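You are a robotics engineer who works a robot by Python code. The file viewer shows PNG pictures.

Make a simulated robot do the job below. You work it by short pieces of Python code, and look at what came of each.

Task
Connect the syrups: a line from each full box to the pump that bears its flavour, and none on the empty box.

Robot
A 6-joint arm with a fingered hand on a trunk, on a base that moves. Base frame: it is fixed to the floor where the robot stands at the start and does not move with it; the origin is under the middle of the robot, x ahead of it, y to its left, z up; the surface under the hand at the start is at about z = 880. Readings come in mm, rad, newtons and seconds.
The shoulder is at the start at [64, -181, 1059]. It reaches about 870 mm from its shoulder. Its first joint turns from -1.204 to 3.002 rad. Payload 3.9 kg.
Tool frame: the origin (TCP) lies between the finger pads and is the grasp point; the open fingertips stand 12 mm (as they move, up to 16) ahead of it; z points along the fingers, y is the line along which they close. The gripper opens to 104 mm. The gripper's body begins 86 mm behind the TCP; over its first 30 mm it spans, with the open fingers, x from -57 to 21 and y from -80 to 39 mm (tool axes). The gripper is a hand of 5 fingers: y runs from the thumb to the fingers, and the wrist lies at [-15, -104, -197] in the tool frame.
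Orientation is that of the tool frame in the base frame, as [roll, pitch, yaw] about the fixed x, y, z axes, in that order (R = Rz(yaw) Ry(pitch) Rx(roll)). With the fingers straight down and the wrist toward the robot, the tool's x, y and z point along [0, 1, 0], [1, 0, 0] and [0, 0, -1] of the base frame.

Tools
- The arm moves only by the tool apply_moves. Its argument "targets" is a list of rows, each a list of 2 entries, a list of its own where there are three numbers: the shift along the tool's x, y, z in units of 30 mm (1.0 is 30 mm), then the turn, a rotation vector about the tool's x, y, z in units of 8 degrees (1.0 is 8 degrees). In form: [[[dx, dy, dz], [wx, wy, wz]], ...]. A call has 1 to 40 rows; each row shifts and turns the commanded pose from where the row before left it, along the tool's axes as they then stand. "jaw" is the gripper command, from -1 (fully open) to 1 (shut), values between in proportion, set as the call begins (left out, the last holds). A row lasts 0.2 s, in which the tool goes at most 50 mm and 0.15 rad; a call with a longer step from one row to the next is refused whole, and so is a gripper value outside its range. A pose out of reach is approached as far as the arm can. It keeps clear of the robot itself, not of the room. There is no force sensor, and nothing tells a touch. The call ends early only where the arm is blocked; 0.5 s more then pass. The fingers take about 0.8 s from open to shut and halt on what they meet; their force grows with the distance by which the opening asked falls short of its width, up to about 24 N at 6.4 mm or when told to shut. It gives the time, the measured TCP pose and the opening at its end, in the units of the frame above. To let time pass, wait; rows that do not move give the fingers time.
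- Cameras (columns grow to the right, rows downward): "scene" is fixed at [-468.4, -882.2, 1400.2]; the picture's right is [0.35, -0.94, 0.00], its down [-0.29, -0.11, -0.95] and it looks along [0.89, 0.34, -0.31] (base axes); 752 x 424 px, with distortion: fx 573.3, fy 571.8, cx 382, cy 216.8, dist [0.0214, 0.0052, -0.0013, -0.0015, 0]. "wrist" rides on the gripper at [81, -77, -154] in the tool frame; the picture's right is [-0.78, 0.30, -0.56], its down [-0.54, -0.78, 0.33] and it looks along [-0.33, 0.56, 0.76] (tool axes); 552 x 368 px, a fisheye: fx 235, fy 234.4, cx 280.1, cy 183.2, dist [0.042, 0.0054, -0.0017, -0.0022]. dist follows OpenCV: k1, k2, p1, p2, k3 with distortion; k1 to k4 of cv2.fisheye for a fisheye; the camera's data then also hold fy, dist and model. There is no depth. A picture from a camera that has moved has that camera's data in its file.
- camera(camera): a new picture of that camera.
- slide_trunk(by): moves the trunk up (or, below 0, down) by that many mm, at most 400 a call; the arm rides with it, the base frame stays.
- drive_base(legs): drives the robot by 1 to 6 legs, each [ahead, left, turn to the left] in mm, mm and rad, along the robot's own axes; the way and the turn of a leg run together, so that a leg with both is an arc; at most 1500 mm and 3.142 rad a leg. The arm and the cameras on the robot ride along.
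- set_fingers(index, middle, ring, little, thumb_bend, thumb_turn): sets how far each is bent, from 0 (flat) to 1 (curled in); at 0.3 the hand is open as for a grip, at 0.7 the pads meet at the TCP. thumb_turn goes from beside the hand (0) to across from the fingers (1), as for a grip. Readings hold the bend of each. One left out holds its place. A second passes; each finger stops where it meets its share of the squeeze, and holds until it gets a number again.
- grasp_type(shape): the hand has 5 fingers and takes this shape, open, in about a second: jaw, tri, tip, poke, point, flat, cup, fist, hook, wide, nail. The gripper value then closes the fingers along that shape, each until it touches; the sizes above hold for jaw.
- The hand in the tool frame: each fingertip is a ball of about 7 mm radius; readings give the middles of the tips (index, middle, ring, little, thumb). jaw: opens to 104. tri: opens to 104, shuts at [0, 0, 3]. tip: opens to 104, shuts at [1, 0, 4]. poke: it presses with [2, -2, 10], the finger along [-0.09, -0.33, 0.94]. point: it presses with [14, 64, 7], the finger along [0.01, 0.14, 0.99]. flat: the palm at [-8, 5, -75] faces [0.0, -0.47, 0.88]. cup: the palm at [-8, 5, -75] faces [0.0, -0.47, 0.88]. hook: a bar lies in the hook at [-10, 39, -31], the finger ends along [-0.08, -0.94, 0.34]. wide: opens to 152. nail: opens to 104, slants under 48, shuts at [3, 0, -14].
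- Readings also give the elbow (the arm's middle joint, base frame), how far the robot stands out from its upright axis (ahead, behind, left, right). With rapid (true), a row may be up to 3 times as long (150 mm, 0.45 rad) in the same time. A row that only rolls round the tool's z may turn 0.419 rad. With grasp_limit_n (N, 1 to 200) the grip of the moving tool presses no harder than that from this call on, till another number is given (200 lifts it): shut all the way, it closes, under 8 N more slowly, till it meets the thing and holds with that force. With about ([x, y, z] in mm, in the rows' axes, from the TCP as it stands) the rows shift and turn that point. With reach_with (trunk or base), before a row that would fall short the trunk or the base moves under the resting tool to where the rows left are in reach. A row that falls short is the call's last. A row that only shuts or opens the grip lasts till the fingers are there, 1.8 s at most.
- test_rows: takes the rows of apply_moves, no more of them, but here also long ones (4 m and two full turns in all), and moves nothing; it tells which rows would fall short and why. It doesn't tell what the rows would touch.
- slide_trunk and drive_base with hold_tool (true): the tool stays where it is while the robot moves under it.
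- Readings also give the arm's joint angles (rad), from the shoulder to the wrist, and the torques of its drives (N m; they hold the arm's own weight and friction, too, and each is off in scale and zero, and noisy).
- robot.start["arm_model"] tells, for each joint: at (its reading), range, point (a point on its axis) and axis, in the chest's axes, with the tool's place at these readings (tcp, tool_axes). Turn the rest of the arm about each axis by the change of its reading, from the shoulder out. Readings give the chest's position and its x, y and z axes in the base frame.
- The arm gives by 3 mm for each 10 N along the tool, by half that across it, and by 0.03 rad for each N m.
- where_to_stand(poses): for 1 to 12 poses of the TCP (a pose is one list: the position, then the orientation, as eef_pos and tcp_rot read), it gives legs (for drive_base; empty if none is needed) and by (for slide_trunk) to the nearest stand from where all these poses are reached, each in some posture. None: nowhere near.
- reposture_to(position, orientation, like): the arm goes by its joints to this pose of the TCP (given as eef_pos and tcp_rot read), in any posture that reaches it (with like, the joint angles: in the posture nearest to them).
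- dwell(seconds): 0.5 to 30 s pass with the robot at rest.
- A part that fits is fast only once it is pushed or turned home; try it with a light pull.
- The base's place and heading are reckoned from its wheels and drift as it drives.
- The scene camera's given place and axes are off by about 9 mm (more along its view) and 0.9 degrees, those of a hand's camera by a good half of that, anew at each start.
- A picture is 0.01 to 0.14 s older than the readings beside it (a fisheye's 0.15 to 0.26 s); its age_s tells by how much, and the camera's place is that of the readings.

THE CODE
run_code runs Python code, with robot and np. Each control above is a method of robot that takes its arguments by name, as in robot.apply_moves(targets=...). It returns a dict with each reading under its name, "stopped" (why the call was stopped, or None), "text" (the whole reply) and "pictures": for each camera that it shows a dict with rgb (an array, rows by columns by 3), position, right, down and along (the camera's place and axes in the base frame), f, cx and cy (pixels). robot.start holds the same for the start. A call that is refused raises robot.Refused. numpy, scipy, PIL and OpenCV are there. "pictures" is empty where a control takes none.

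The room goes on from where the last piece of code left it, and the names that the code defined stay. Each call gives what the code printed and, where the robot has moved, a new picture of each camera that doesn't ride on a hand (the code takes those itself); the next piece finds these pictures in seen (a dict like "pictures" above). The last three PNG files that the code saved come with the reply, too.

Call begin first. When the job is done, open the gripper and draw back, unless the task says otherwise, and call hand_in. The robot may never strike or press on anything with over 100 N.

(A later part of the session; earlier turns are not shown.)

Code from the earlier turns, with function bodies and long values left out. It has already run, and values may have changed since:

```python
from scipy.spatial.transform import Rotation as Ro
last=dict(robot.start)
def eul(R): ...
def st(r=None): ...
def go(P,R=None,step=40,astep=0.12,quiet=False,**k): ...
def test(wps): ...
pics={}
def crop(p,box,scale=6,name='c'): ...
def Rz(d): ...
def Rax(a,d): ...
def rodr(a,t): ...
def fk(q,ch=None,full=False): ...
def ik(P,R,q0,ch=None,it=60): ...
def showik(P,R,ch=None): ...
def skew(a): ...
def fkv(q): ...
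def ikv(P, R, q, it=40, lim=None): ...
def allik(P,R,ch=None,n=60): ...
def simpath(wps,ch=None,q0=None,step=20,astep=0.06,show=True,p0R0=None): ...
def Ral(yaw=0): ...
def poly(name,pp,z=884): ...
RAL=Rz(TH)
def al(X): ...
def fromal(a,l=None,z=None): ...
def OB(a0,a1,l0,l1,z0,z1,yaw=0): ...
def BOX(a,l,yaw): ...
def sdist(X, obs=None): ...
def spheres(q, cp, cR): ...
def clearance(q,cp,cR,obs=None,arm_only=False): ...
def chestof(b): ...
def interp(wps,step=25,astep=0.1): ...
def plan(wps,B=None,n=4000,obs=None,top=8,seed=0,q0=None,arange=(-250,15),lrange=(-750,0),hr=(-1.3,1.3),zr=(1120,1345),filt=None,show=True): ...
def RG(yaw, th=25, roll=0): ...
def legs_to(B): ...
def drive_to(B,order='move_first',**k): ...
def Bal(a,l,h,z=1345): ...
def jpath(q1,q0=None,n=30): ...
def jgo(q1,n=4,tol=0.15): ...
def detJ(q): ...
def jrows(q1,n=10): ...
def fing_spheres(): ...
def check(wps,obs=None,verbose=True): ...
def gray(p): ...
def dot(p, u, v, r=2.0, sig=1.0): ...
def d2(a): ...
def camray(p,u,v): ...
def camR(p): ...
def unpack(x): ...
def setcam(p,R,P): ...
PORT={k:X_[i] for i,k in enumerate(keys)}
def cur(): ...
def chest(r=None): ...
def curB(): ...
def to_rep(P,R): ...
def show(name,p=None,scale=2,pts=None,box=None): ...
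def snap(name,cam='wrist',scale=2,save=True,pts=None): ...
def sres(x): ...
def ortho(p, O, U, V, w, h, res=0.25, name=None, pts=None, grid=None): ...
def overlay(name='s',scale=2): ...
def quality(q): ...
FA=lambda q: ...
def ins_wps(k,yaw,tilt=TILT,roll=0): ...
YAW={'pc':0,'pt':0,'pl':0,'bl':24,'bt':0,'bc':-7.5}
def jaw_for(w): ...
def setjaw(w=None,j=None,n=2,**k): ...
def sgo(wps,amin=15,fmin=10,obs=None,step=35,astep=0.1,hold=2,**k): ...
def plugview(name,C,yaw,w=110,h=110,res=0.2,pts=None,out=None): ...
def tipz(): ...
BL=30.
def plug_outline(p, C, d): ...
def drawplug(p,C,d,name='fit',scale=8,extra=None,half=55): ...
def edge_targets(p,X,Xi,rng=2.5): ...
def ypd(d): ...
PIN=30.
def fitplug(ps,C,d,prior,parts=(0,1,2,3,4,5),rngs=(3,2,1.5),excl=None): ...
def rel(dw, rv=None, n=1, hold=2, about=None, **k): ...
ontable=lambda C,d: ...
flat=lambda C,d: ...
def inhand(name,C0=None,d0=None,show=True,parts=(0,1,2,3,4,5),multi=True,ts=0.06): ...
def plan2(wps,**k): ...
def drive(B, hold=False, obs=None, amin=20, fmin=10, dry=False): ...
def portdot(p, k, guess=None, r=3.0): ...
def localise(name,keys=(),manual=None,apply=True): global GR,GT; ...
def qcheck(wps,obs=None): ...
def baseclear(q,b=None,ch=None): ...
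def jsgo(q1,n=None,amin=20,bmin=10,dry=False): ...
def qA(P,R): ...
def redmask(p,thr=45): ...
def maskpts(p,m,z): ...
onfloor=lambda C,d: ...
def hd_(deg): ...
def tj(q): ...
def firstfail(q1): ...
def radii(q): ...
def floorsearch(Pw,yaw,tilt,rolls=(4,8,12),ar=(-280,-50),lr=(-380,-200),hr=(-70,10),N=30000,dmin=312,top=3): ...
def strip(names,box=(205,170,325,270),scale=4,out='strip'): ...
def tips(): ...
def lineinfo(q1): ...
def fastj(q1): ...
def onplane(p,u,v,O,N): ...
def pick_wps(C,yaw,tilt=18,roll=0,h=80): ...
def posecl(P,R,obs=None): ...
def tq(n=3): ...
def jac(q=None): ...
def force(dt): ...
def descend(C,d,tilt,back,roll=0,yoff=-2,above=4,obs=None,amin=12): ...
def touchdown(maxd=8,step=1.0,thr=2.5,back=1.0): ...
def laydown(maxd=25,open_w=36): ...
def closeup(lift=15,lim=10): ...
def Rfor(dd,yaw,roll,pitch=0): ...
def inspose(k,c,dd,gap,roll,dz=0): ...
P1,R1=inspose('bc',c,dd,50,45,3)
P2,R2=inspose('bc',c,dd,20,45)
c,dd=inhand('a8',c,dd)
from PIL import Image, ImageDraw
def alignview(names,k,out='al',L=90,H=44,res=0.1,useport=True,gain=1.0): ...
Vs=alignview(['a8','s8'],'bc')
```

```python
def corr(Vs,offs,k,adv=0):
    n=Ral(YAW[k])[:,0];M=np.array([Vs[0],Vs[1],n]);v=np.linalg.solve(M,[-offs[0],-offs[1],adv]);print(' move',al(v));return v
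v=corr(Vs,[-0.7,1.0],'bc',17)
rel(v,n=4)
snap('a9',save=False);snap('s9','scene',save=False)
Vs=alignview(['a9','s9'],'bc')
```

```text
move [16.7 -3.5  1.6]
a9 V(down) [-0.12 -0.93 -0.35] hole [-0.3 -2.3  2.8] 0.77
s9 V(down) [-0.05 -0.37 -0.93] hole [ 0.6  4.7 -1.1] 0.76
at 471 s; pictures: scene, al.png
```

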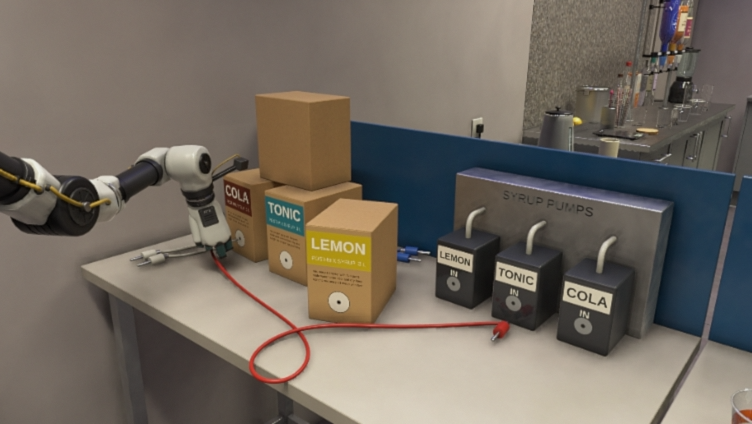

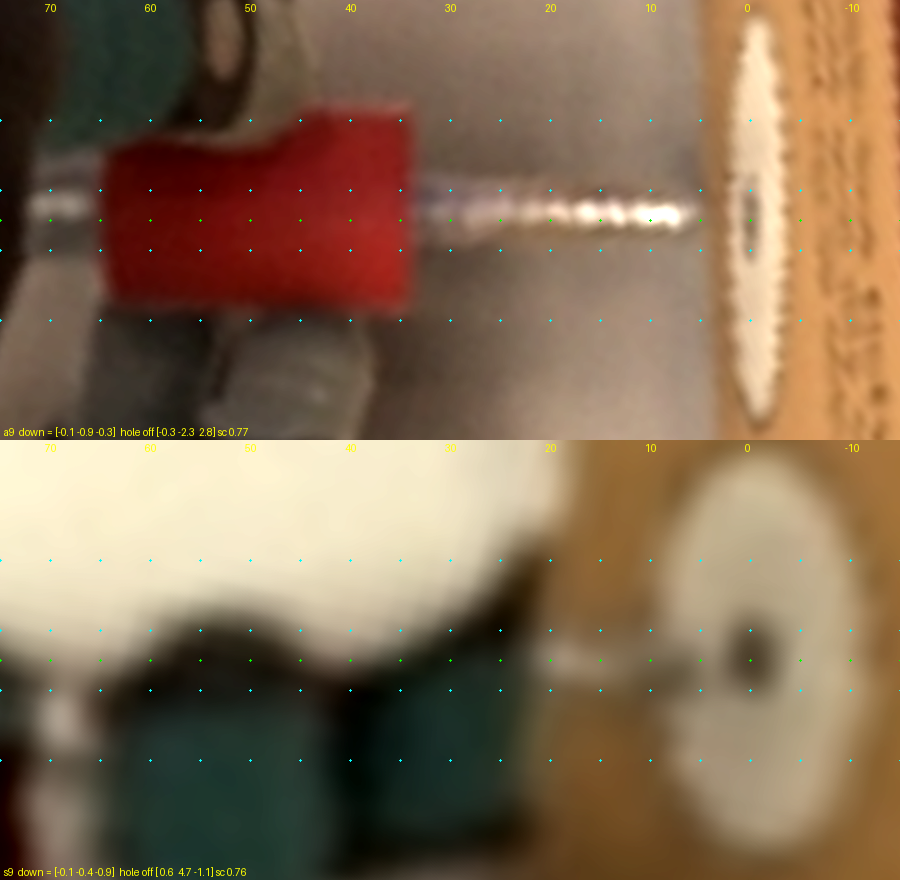

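```python
rel(corr(Vs,[-0.5,1.6],'bc',0))
def push(k,total,step=2.0,fmax=6,t0=None):
    n=Ral(YAW[k]);global T0
    T0=tq(3) if t0 is None else t0;tot=0;M=RAL.T@n
    while tot<total-1e-6:
        rel(n[:,0]*step,hold=1);tot+=step;F=M.T@force(tq(1)-T0)
        print('  push %.1f F(axial,left,up)'%tot,F.round(1),'tcp-port',(n.T@(cur()[0]-PORT[k])).round(1),'w',last['grip_width'])
        if -F[0]>fmax:return False
    return True
push('bc',14,fmax=4)
snap('a9',save=False);snap('s9','scene',save=False)
Vs=alignview(['a9','s9'],'bc',useport=False)
```

```text
move [-0.2 -1.4  2.3]
  push 2.0 F(axial,left,up) [ 0.3  0.1 -0.3] tcp-port [-51.6  -4.8   4.4] w 17.5
  push 4.0 F(axial,left,up) [ 0.5  0.2 -0.4] tcp-port [-48.   -4.1   3.8] w 17.5
  push 6.0 F(axial,left,up) [0.  0.2 0. ] tcp-port [-47.8  -5.4   3.8] w 17.5
  push 8.0 F(axial,left,up) [-0.2  0.1  0.2] tcp-port [-44.5  -5.8   4.6] w 17.5
  push 10.0 F(axial,left,up) [-0.6  0.1  0.7] tcp-port [-42.4  -5.7   4.9] w 17.5
  push 12.0 F(axial,left,up) [ 0.1  0.1 -0.4] tcp-port [-40.3  -4.6   5.1] w 17.4
  push 14.0 F(axial,left,up) [-0.2  0.3 -0.6] tcp-port [-39.6  -4.8   3.5] w 17.4
a9 V(down) [-0.12 -0.93 -0.36] hole [0. 0. 0.] 1
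s9 V(down) [-0.05 -0.37 -0.93] hole [0. 0. 0.] 1
at 479 s; pictures: scene, al.png
```

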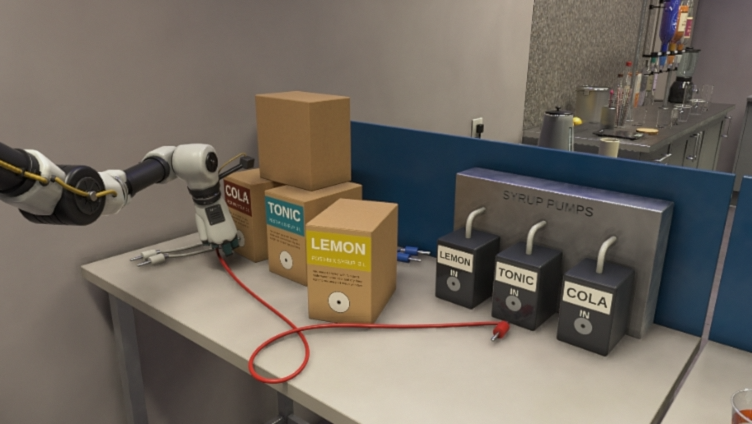

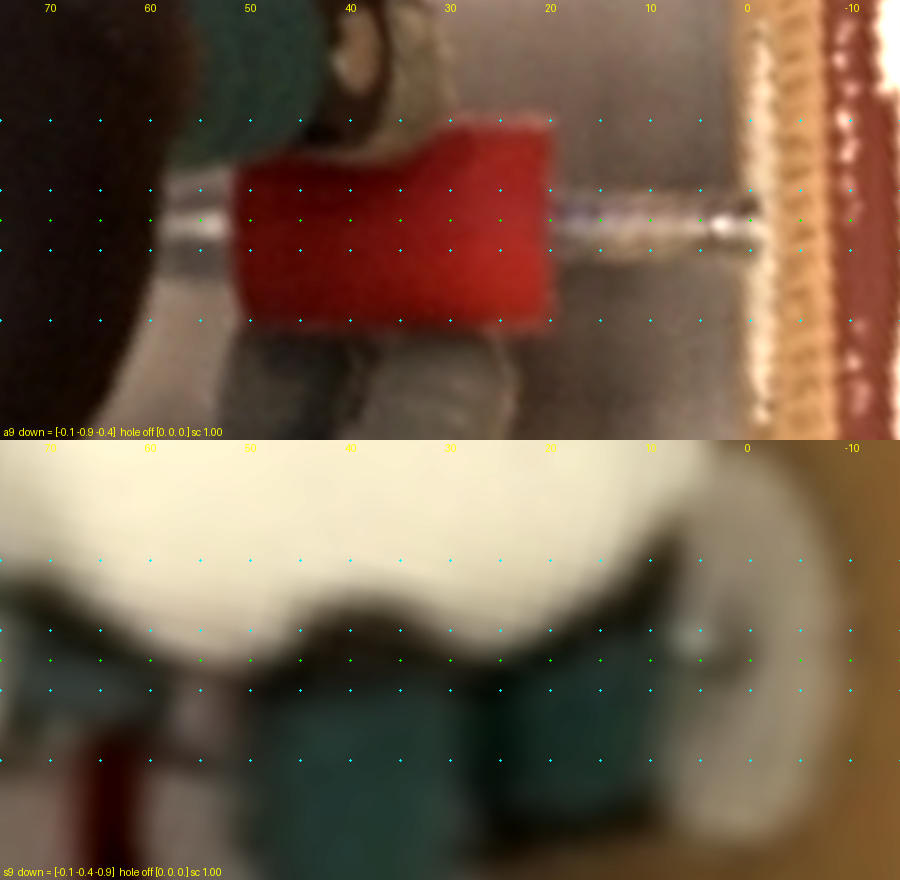

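```python
push('bc',22,fmax=7,t0=T0)
snap('a9',save=True);snap('s9','scene',save=False)
Vs=alignview(['a9','s9'],'bc',useport=False)
```

```text
push 2.0 F(axial,left,up) [-1.5  0.3 -1.5] tcp-port [-36.3  -5.5   3.9] w 16.2
  push 4.0 F(axial,left,up) [-2.8  0.6 -1.6] tcp-port [-36.   -5.8   3.2] w 16.5
  push 6.0 F(axial,left,up) [-3.5  0.6 -1. ] tcp-port [-34.7  -5.5   3.9] w 16.5
  push 8.0 F(axial,left,up) [-2.9  0.4 -2.2] tcp-port [-31.   -4.8   4.8] w 16.5
  push 10.0 F(axial,left,up) [-3.2  0.5 -2.2] tcp-port [-31.3  -5.9   4.3] w 16.3
  push 12.0 F(axial,left,up) [-4.2  0.6 -2.1] tcp-port [-29.8  -5.6   3. ] w 17.1
  push 14.0 F(axial,left,up) [-5.1  0.5 -3. ] tcp-port [-28.1  -6.3   2.8] w 17.2
  push 16.0 F(axial,left,up) [-5.7  0.8 -3.4] tcp-port [-27.2  -5.5   2.4] w 17.3
  push 18.0 F(axial,left,up) [-6.1  0.5 -2.2] tcp-port [-25.2  -5.6   2.8] w 17.7
  push 20.0 F(axial,left,up) [-4.9 -0.4 -2. ] tcp-port [-21.9  -5.9   4.1] w 17.6
  push 22.0 F(axial,left,up) [-6.1 -0.7 -2.1] tcp-port [-20.3  -5.4   4.1] w 17.6
a9 V(down) [-0.12 -0.92 -0.36] hole [0. 0. 0.] 1
s9 V(down) [-0.05 -0.37 -0.93] hole [0. 0. 0.] 1
at 489 s; pictures: scene, a9.png, al.png
```

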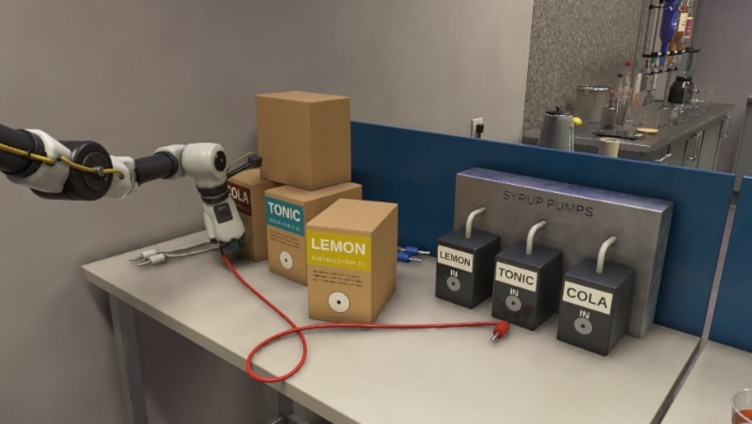

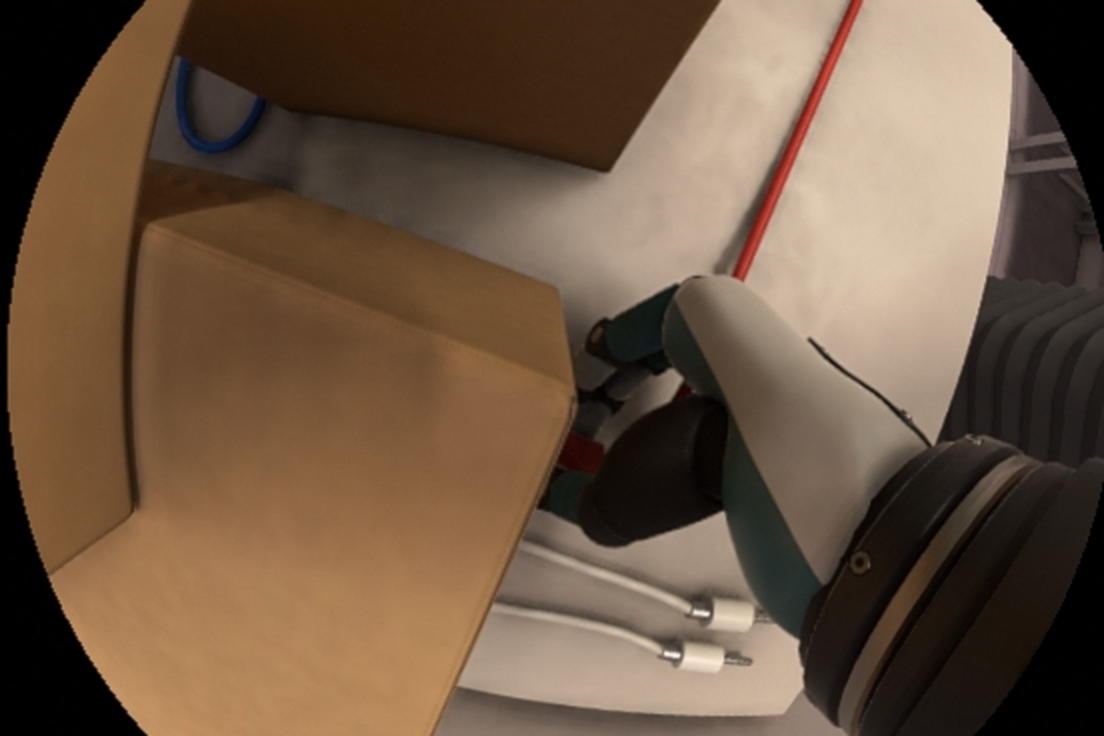

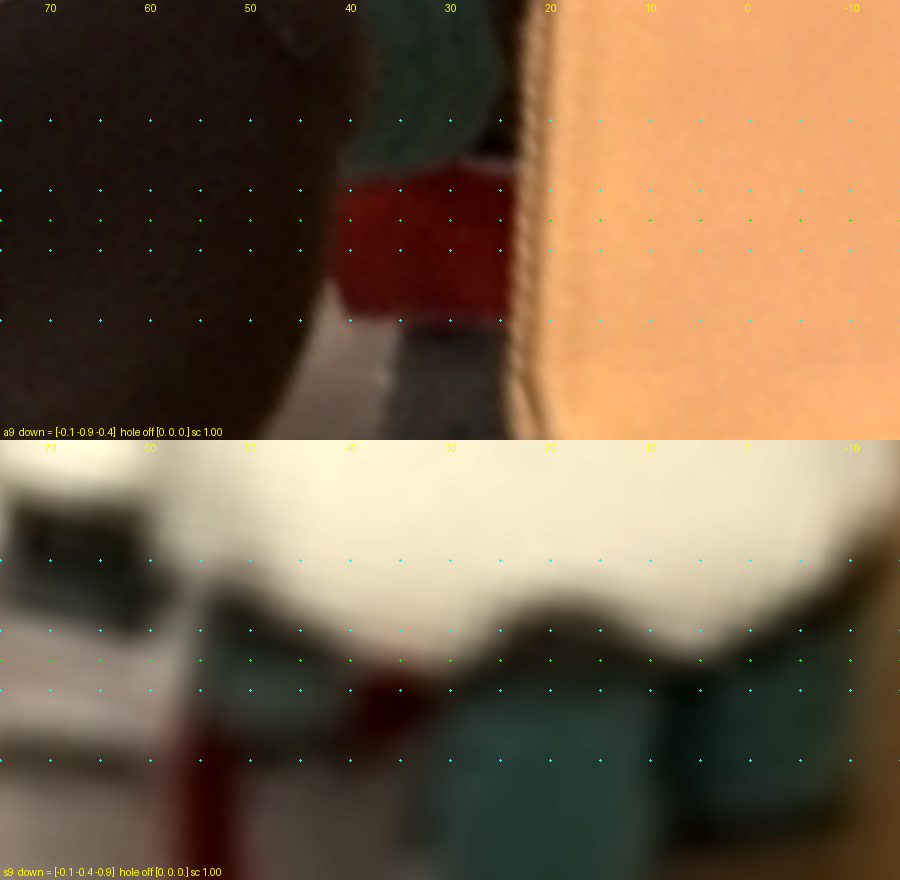

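```python
n=Ral(YAW['bc'])[:,0]
tips()
setjaw(24,n=3);setjaw(32,n=2)
print(force(tq(2)-T0))
snap('a9',save=False)
rel(-n*30,n=5)
snap('a10',save=True);snap('s10','scene',save=False)
Vs=alignview(['a10','s10'],'bc',useport=False)
```

```text
w 17.6 [7.5, 14.0, 2.6] [-9.2, 15.1, 3.0] [1.2, -14.3, 1.9]
 jaw w 23.1 [7.4, 17.0, 2.7] [-8.4, 17.9, 3.1] [0.0, -17.2, 2.0]
 jaw w 30.5 [7.8, 23.7, 3.2] [-8.6, 24.4, 3.7] [0.3, -23.9, 2.5]
[ 0.6  0.1 -0.7]
a10 V(down) [-0.12 -0.93 -0.36] hole [0. 0. 0.] 1
s10 V(down) [-0.05 -0.37 -0.93] hole [0. 0. 0.] 1
at 494 s; pictures: scene, a10.png, al.png
```

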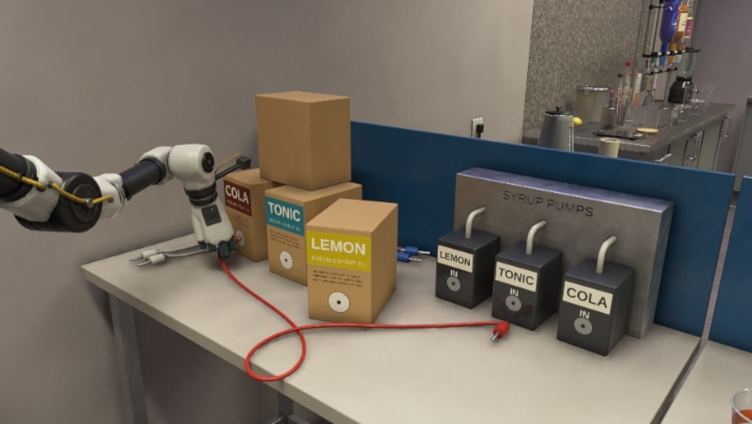

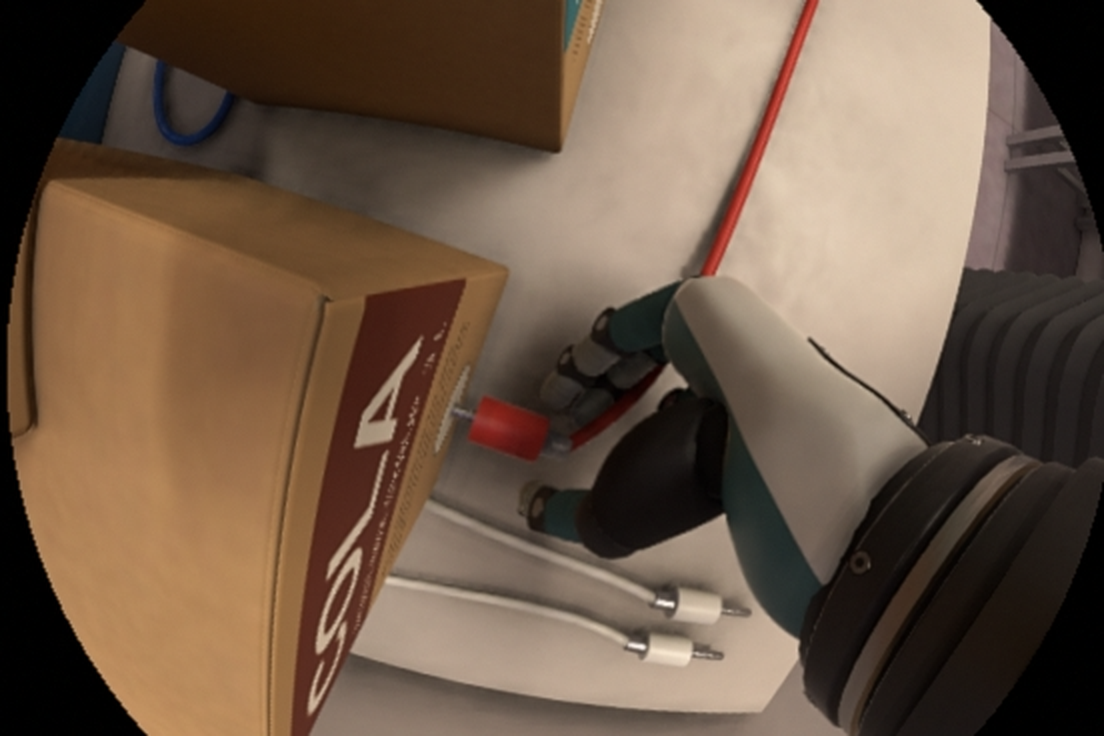

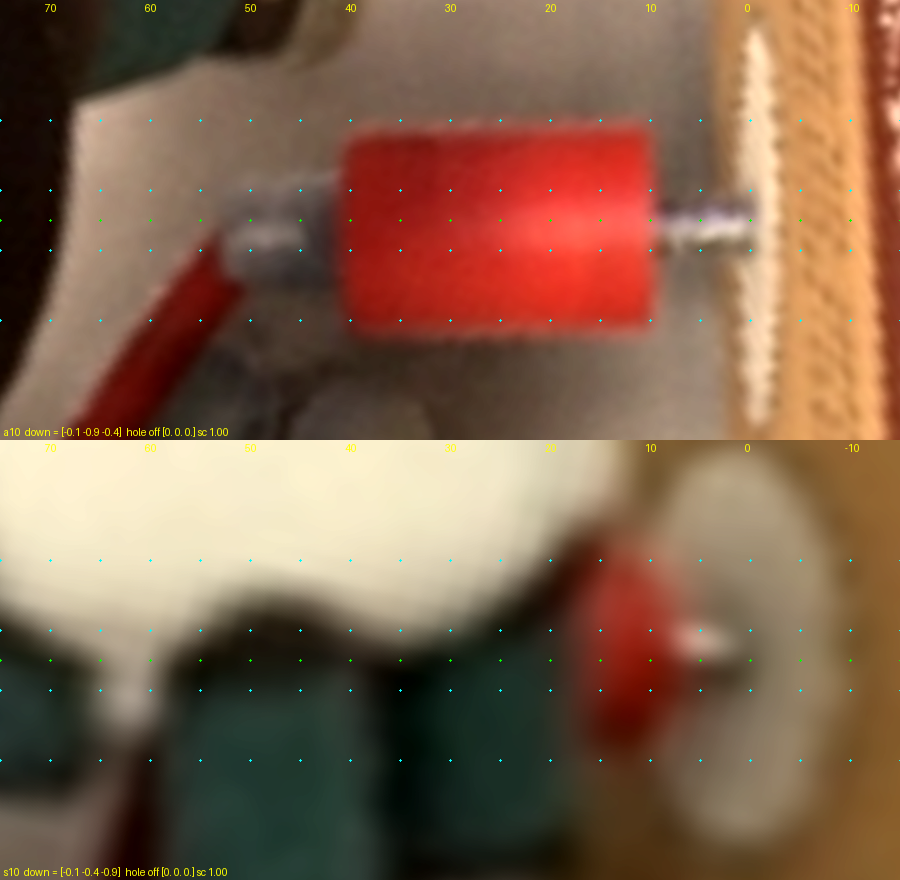

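```python
P,R=cur();print('axis in tool',R.T@(PORT['bc']-n*47-P), R.T@n)
rel(n*20+np.array([0,0,-2.0]),n=4)
T0=tq(3)
setjaw(22,n=2,grasp_limit_n=16); setjaw(j=1,n=4,grasp_limit_n=16)
M=RAL.T@Ral(YAW['bc'])
print(M.T@force(tq(2)-T0))
snap('a11',save=True)
```

```text
axis in tool [-3.3 -0.6  5.8] [ 0.9 -0.1  0.3]
 jaw w 21.5 [8.2, 17.7, 4.5] [-9.4, 18.2, 3.7] [-0.6, -18.3, 3.0]
 jaw w 13.8 [8.3, 14.7, 3.9] [-8.6, 16.1, 4.2] [0.3, -13.8, 3.0]
[-0.1 -0.1  0.8]
at 500 s; pictures: scene, a11.png
```

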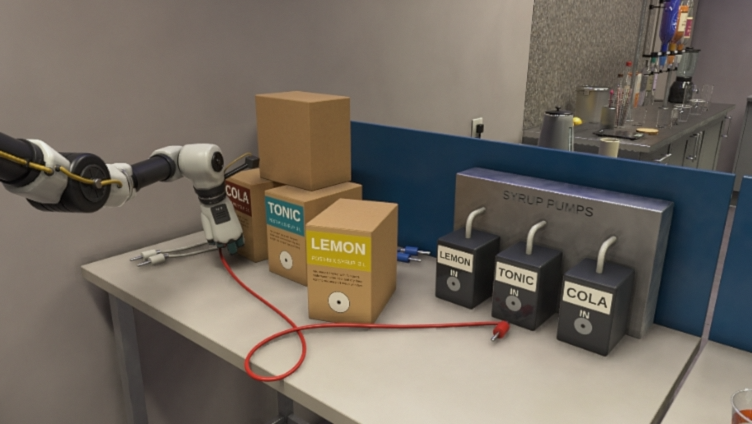

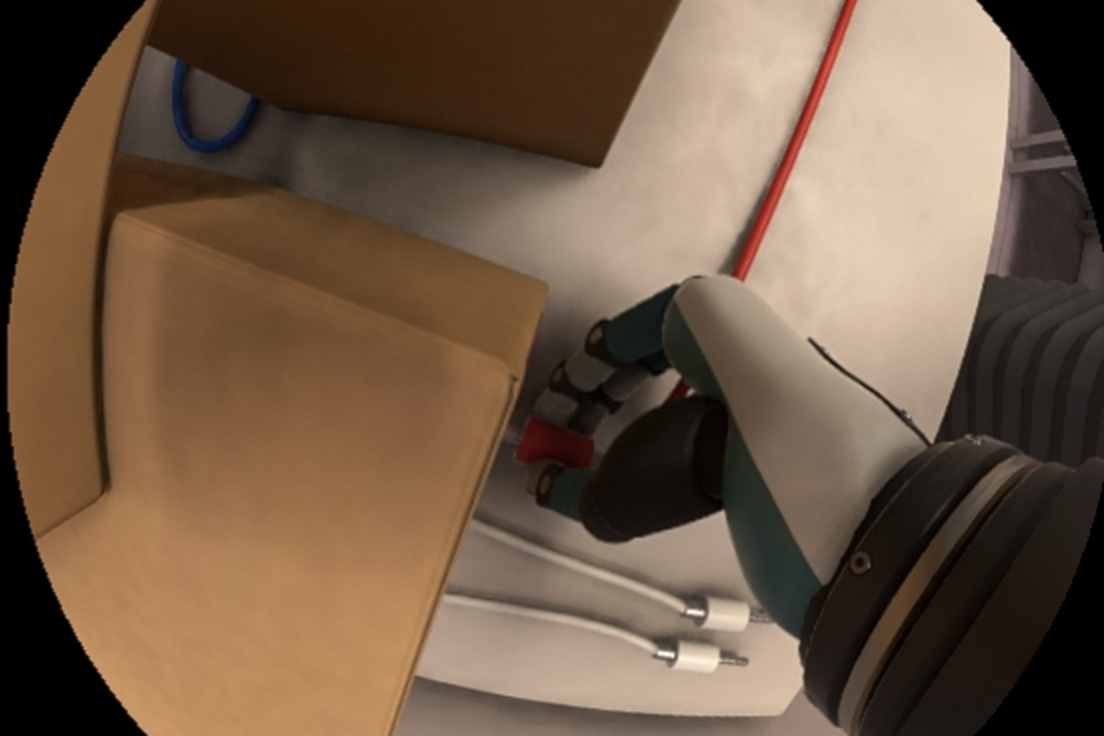

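```python
push('bc',12,step=1.5,fmax=14,t0=T0)
snap('a11',save=True);snap('s11','scene',save=False);tips()
Vs=alignview(['a11','s11'],'bc',useport=False)
```

```text
push 1.5 F(axial,left,up) [-2.3 -0.3  0.3] tcp-port [-25.   -5.3   3.5] w 13.8
  push 3.0 F(axial,left,up) [-2.9 -0.2  0.5] tcp-port [-26.2  -6.5   2.8] w 13.6
  push 4.5 F(axial,left,up) [-4.6 -0.3  0.7] tcp-port [-25.9  -6.5   2.7] w 13.6
  push 6.0 F(axial,left,up) [-6.5 -0.3  0.5] tcp-port [-24.1  -6.    3.2] w 13.3
  push 7.5 F(axial,left,up) [-7.9 -0.8  0.3] tcp-port [-24.   -6.1   3.3] w 12.7
  push 9.0 F(axial,left,up) [-9.5 -0.5  1.4] tcp-port [-22.9  -6.3   2.7] w 12.6
  push 10.5 F(axial,left,up) [-10.4  -0.6   1.2] tcp-port [-22.5  -6.3   2.6] w 12.2
  push 12.0 F(axial,left,up) [-12.   -0.8   0.8] tcp-port [-21.7  -7.    4.1] w 12.5
 w 12.5 [7.9, 12.3, 4.4] [-9.3, 15.3, 3.4] [-1.5, -14.1, 3.9]
a11 V(down) [-0.11 -0.92 -0.37] hole [0. 0. 0.] 1
s11 V(down) [-0.05 -0.37 -0.93] hole [0. 0. 0.] 1
at 507 s; pictures: scene, a11.png, al.png
```

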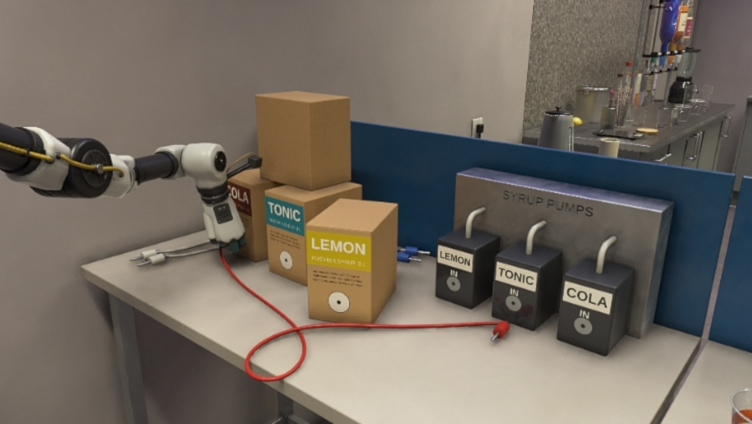

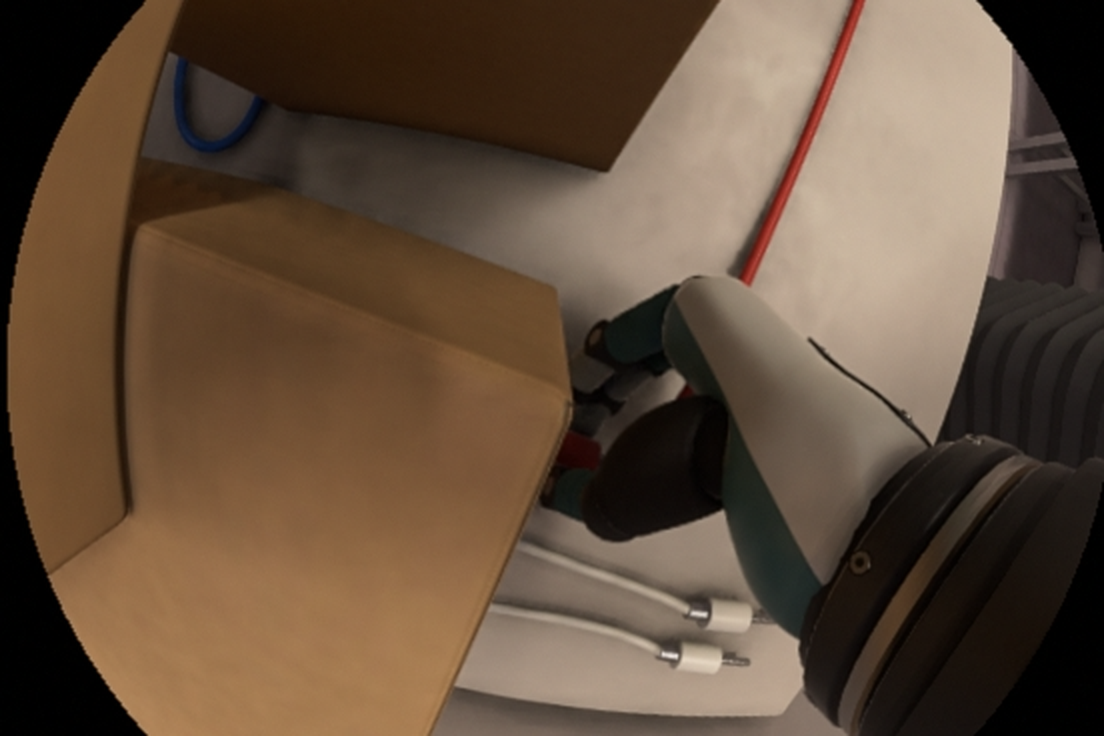

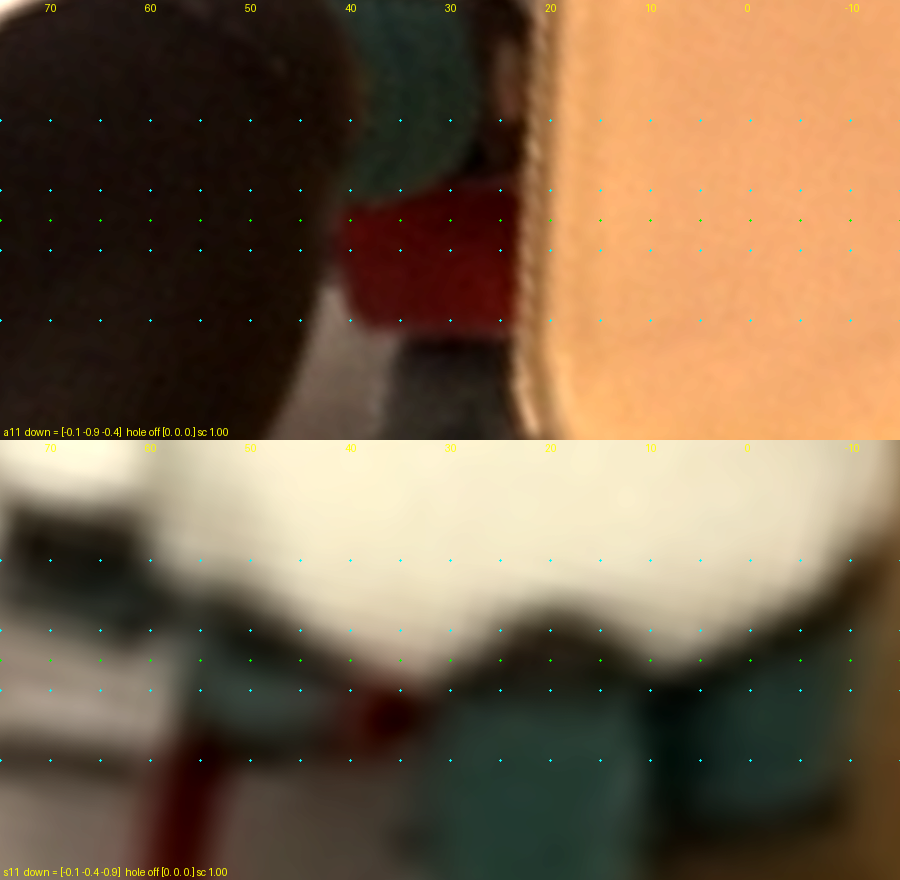

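```python
def pull(k,total,step=1.5,fmax=5,t0=None):
    n=Ral(YAW[k]);tot=0;M=RAL.T@n
    while tot<total-1e-6:
        rel(-n[:,0]*step,hold=1);tot+=step;F=M.T@force(tq(2)-(T0 if t0 is None else t0))
        print('  pull %.1f F(axial,left,up)'%tot,F.round(1),'tcp-port',(n.T@(cur()[0]-PORT[k])).round(1),'w',last['grip_width'])
        if F[0]>fmax:return tot
    return tot
tot=pull('bc',19.5,fmax=5)
snap('a11',save=True);snap('s11','scene',save=False);tips()
Vs=alignview(['a11','s11'],'bc',useport=False)
```

```text
pull 1.5 F(axial,left,up) [-6.3 -0.5  1.6] tcp-port [-18.2  -5.9   3.7] w 12.2
  pull 3.0 F(axial,left,up) [-5.4 -1.   1.6] tcp-port [-18.3  -5.8   3.8] w 12.2
  pull 4.5 F(axial,left,up) [-3.7 -1.2  1.5] tcp-port [-18.7  -5.7   4. ] w 12.1
  pull 6.0 F(axial,left,up) [-1.8 -1.5  3.5] tcp-port [-20.6  -5.4   4.5] w 12.1
  pull 7.5 F(axial,left,up) [-0.9 -1.7  3.8] tcp-port [-20.7  -5.4   4.5] w 12.1
  pull 9.0 F(axial,left,up) [ 1.5 -1.6  4.2] tcp-port [-20.8  -5.6   4.3] w 11.9
  pull 10.5 F(axial,left,up) [ 3.3 -1.7  4. ] tcp-port [-21.5  -5.4   4.4] w 12.0
  pull 12.0 F(axial,left,up) [ 4.4 -1.6  3.8] tcp-port [-21.5  -5.4   4.4] w 12.6
  pull 13.5 F(axial,left,up) [ 6.7 -1.5  2.6] tcp-port [-22.5  -5.5   3.7] w 12.7
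 w 12.7 [7.9, 14.2, 4.0] [-9.4, 15.0, 4.1] [0.4, -14.1, 2.8]
a11 V(down) [-0.11 -0.92 -0.37] hole [0. 0. 0.] 1
s11 V(down) [-0.05 -0.37 -0.93] hole [0. 0. 0.] 1
at 518 s; pictures: scene, a11.png, al.png
```

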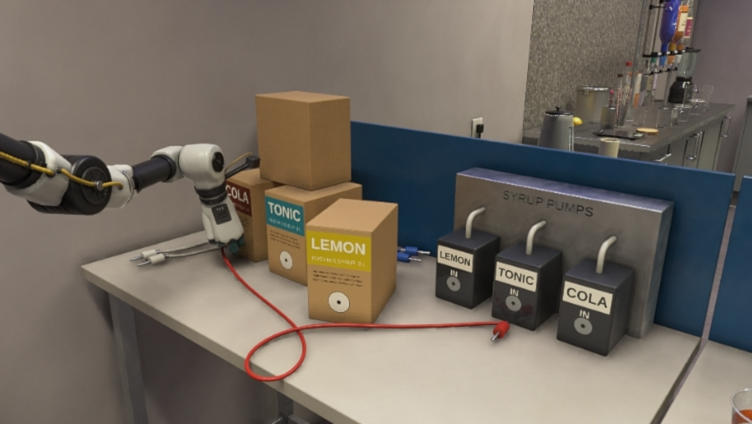

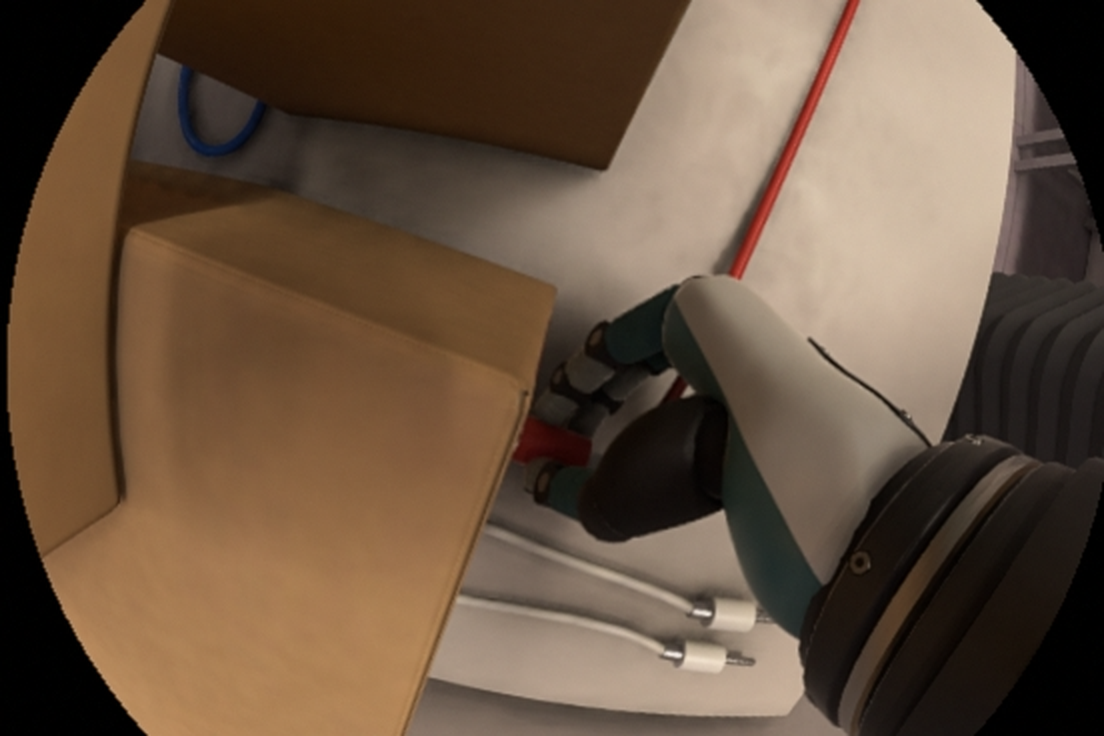

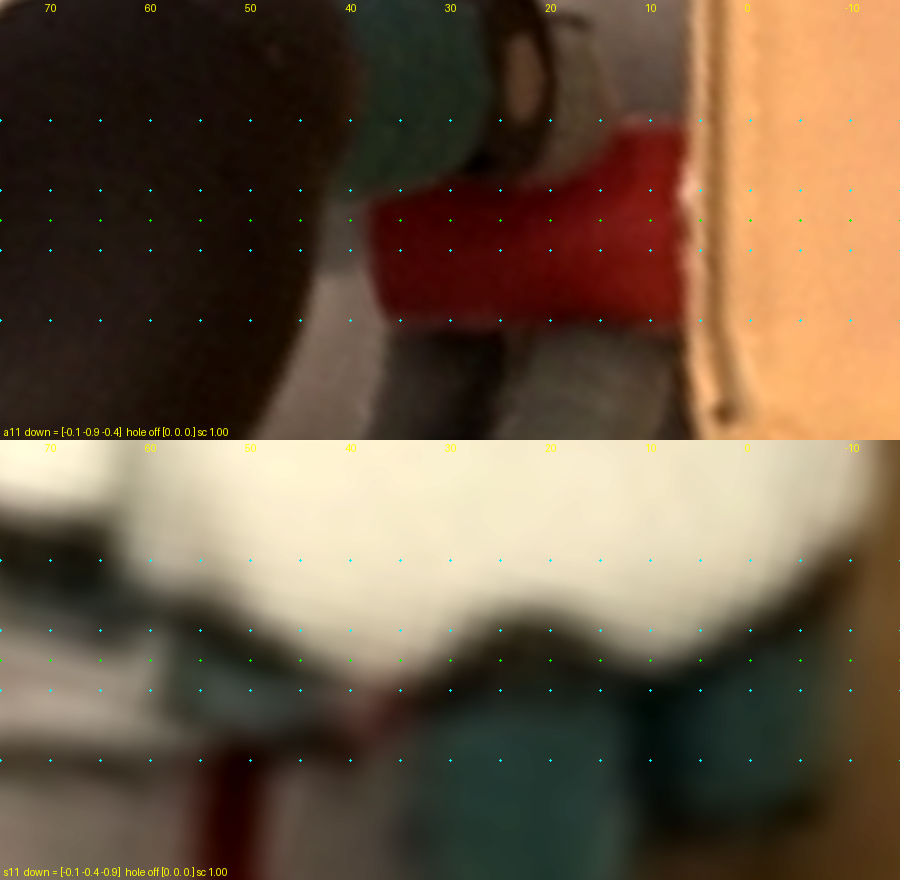

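```python
rel(n*5+np.array([0,0,1.5]),n=2)
print(M.T@force(tq(2)-T0))
setjaw(26,n=3)
rel(-n*4.5,n=2)
T0=tq(3)
setjaw(22,n=2,grasp_limit_n=20); setjaw(j=1,n=4,grasp_limit_n=20)
print(M.T@force(tq(2)-T0))
snap('a12',save=True)
push('bc',21,step=1.5,fmax=18,t0=T0)
print(M.T@force(tq(3)-T0))
snap('a11',save=True);snap('s11','scene',save=False);tips()
Vs=alignview(['a12','a11','s11'],'bc',useport=False)
```

```text
[ 2.5 -1.6  0.4]
 jaw w 25.0 [8.7, 20.3, 4.2] [-8.4, 20.1, 3.9] [-0.1, -21.3, 3.0]
 jaw w 20.8 [7.8, 17.2, 4.1] [-9.1, 17.9, 4.3] [0.0, -15.7, 2.5]
 jaw w 15.7 [8.1, 12.6, 3.4] [-8.4, 17.2, 3.4] [1.6, -12.7, 1.6]
[-0.2 -1.4  0.5]
  push 1.5 F(axial,left,up) [-1.6 -1.3  0.2] tcp-port [-26.9  -6.5   5.4] w 15.2
  push 3.0 F(axial,left,up) [-3.3 -2.   0.6] tcp-port [-26.6  -6.4   5.3] w 15.2
  push 4.5 F(axial,left,up) [-4.8 -2.   0. ] tcp-port [-26.   -6.3   4.6] w 15.2
  push 6.0 F(axial,left,up) [-4.1 -2.4  1.5] tcp-port [-22.9  -6.8   3.5] w 16.4
  push 7.5 F(axial,left,up) [-4.1 -3.1  1. ] tcp-port [-23.3  -6.9   5.6] w 16.5
  push 9.0 F(axial,left,up) [-3.5 -2.6  0. ] tcp-port [-20.   -5.8   5.2] w 16.6
  push 10.5 F(axial,left,up) [-3.6 -2.2  0.3] tcp-port [-19.3  -5.7   6.7] w 17.3
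  push 12.0 F(axial,left,up) [-4.4 -2.2  1.1] tcp-port [-17.   -6.8   5.3] w 17.6
  push 13.5 F(axial,left,up) [-4.1 -2.4  0.6] tcp-port [-16.6  -6.7   5.4] w 17.6
  push 15.0 F(axial,left,up) [-3.8 -2.6  0.6] tcp-port [-14.3  -5.7   5.7] w 17.7
  push 16.5 F(axial,left,up) [-5.2 -2.5  1. ] tcp-port [-13.9  -6.1   6.6] w 17.9
  push 18.0 F(axial,left,up) [-6.4 -2.9 -0.1] tcp-port [-13.4  -6.1   6.5] w 18.1
  push 19.5 F(axial,left,up) [-8.5 -2.9 -0.6] tcp-port [-13.6  -6.6   5.6] w 18.1
  push 21.0 F(axial,left,up) [-9.3 -2.9 -0.6] tcp-port [-13.5  -6.7   5.6] w 18.1
[-9.5 -2.9 -0.4]
 w 18.1 [7.7, 13.1, 2.8] [-9.1, 17.3, 2.7] [-0.3, -14.8, 2.3]
a12 V(down) [-0.11 -0.92 -0.37] hole [0. 0. 0.] 1
a11 V(down) [-0.11 -0.92 -0.37] hole [0. 0. 0.] 1
s11 V(down) [-0.05 -0.37 -0.93] hole [0. 0. 0.] 1
at 540 s; pictures: scene, a12.png, a11.png, al.png
```

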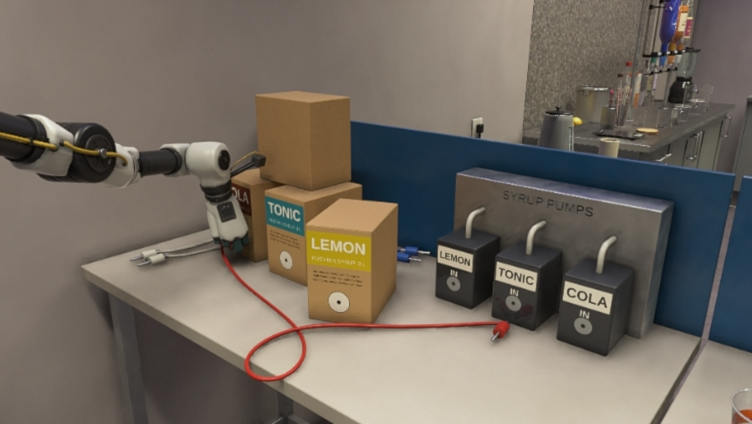

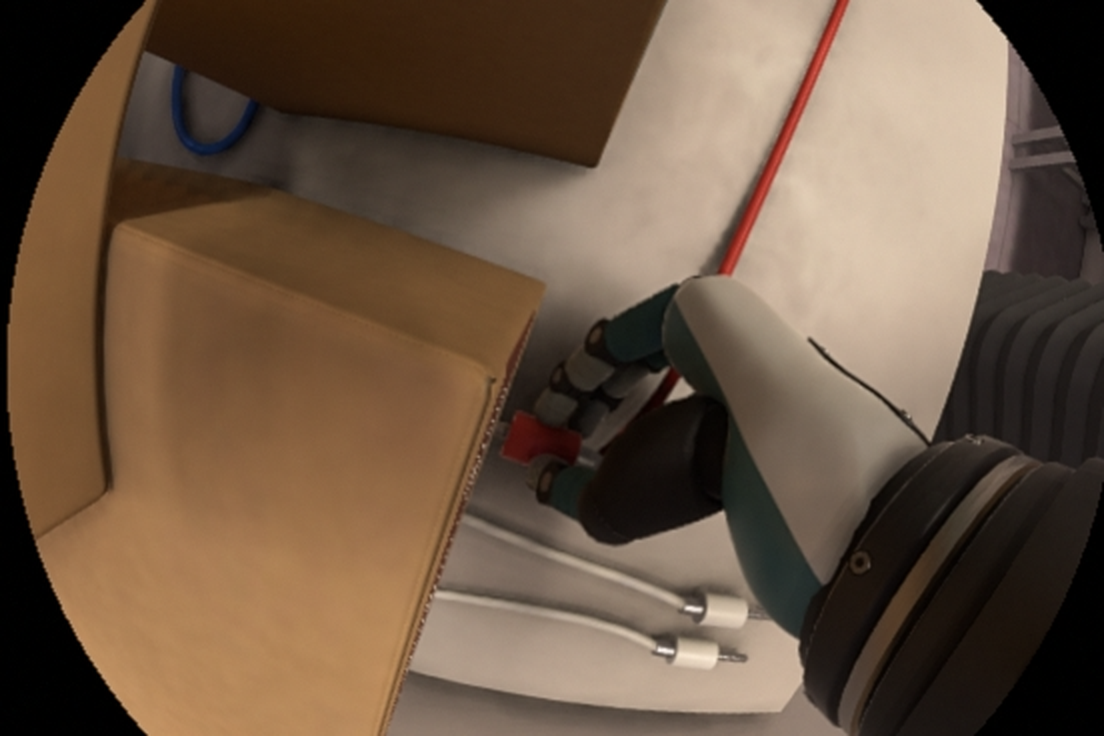

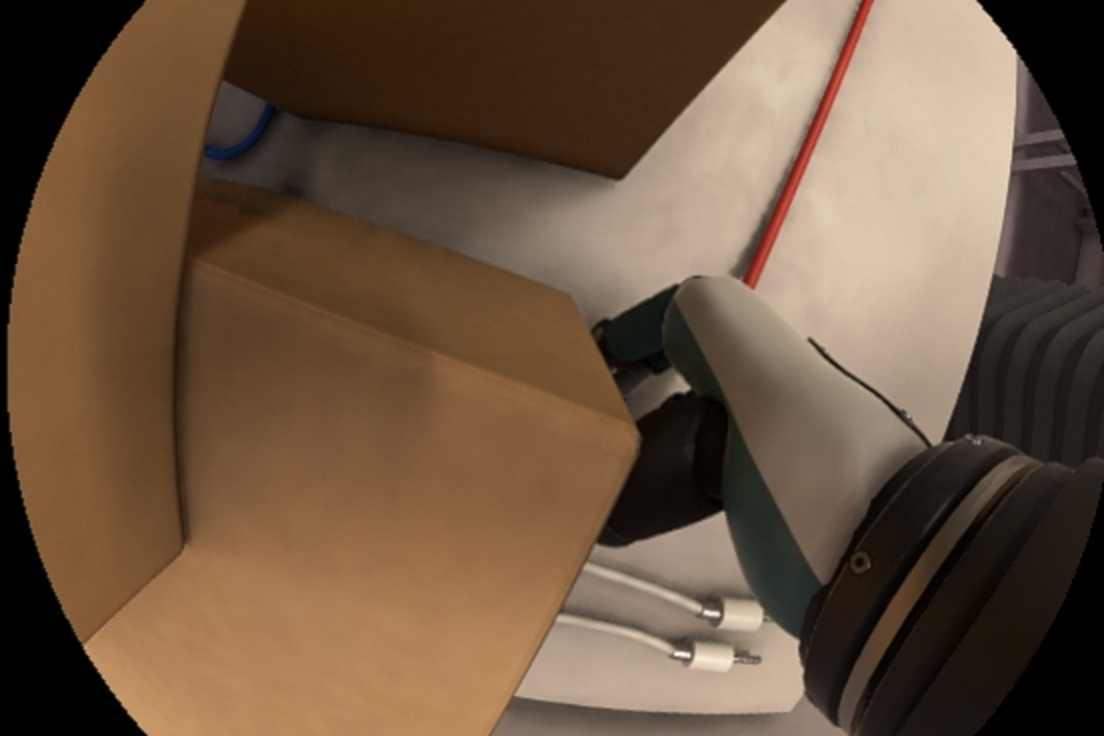

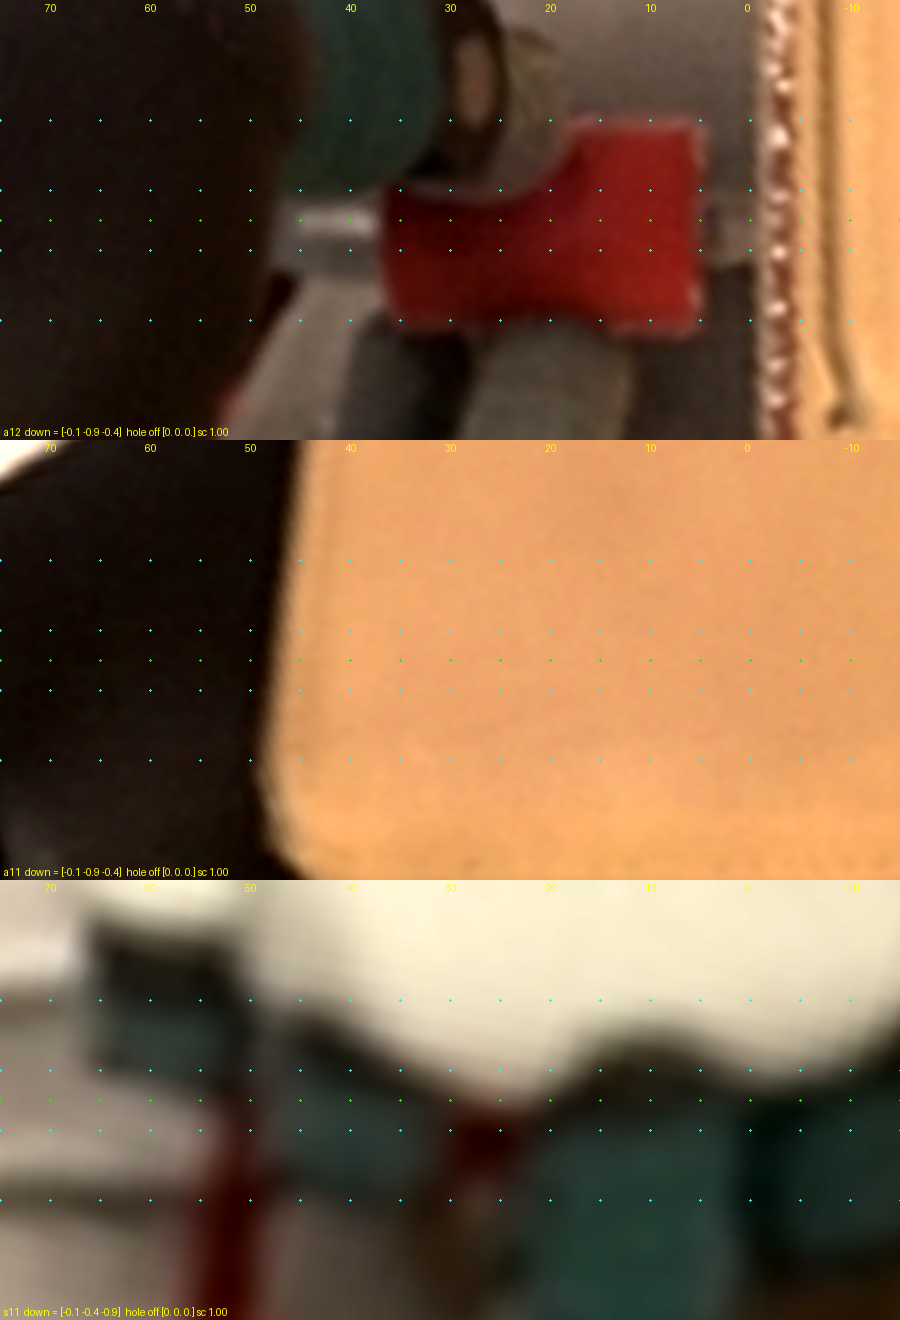

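```python
rel(-n*5,n=2)
print(M.T@force(tq(2)-T0))
setjaw(26,n=3);setjaw(32,n=2)
rel(-n*35,n=5)
snap('a10',save=True);snap('s10','scene',save=False)
Vs=alignview(['a10','s10'],'bc',useport=False)
```

```text
[-4.6 -2.8  1.4]
 jaw w 23.2 [7.9, 16.0, 3.6] [-8.9, 20.3, 3.8] [-0.3, -16.9, 1.9]
 jaw w 33.9 [9.5, 26.4, 4.3] [-8.9, 22.8, 4.4] [0.7, -24.1, 2.3]
a10 V(down) [-0.12 -0.92 -0.37] hole [0. 0. 0.] 1
s10 V(down) [-0.05 -0.37 -0.93] hole [0. 0. 0.] 1
at 546 s; pictures: scene, a10.png, al.png
```

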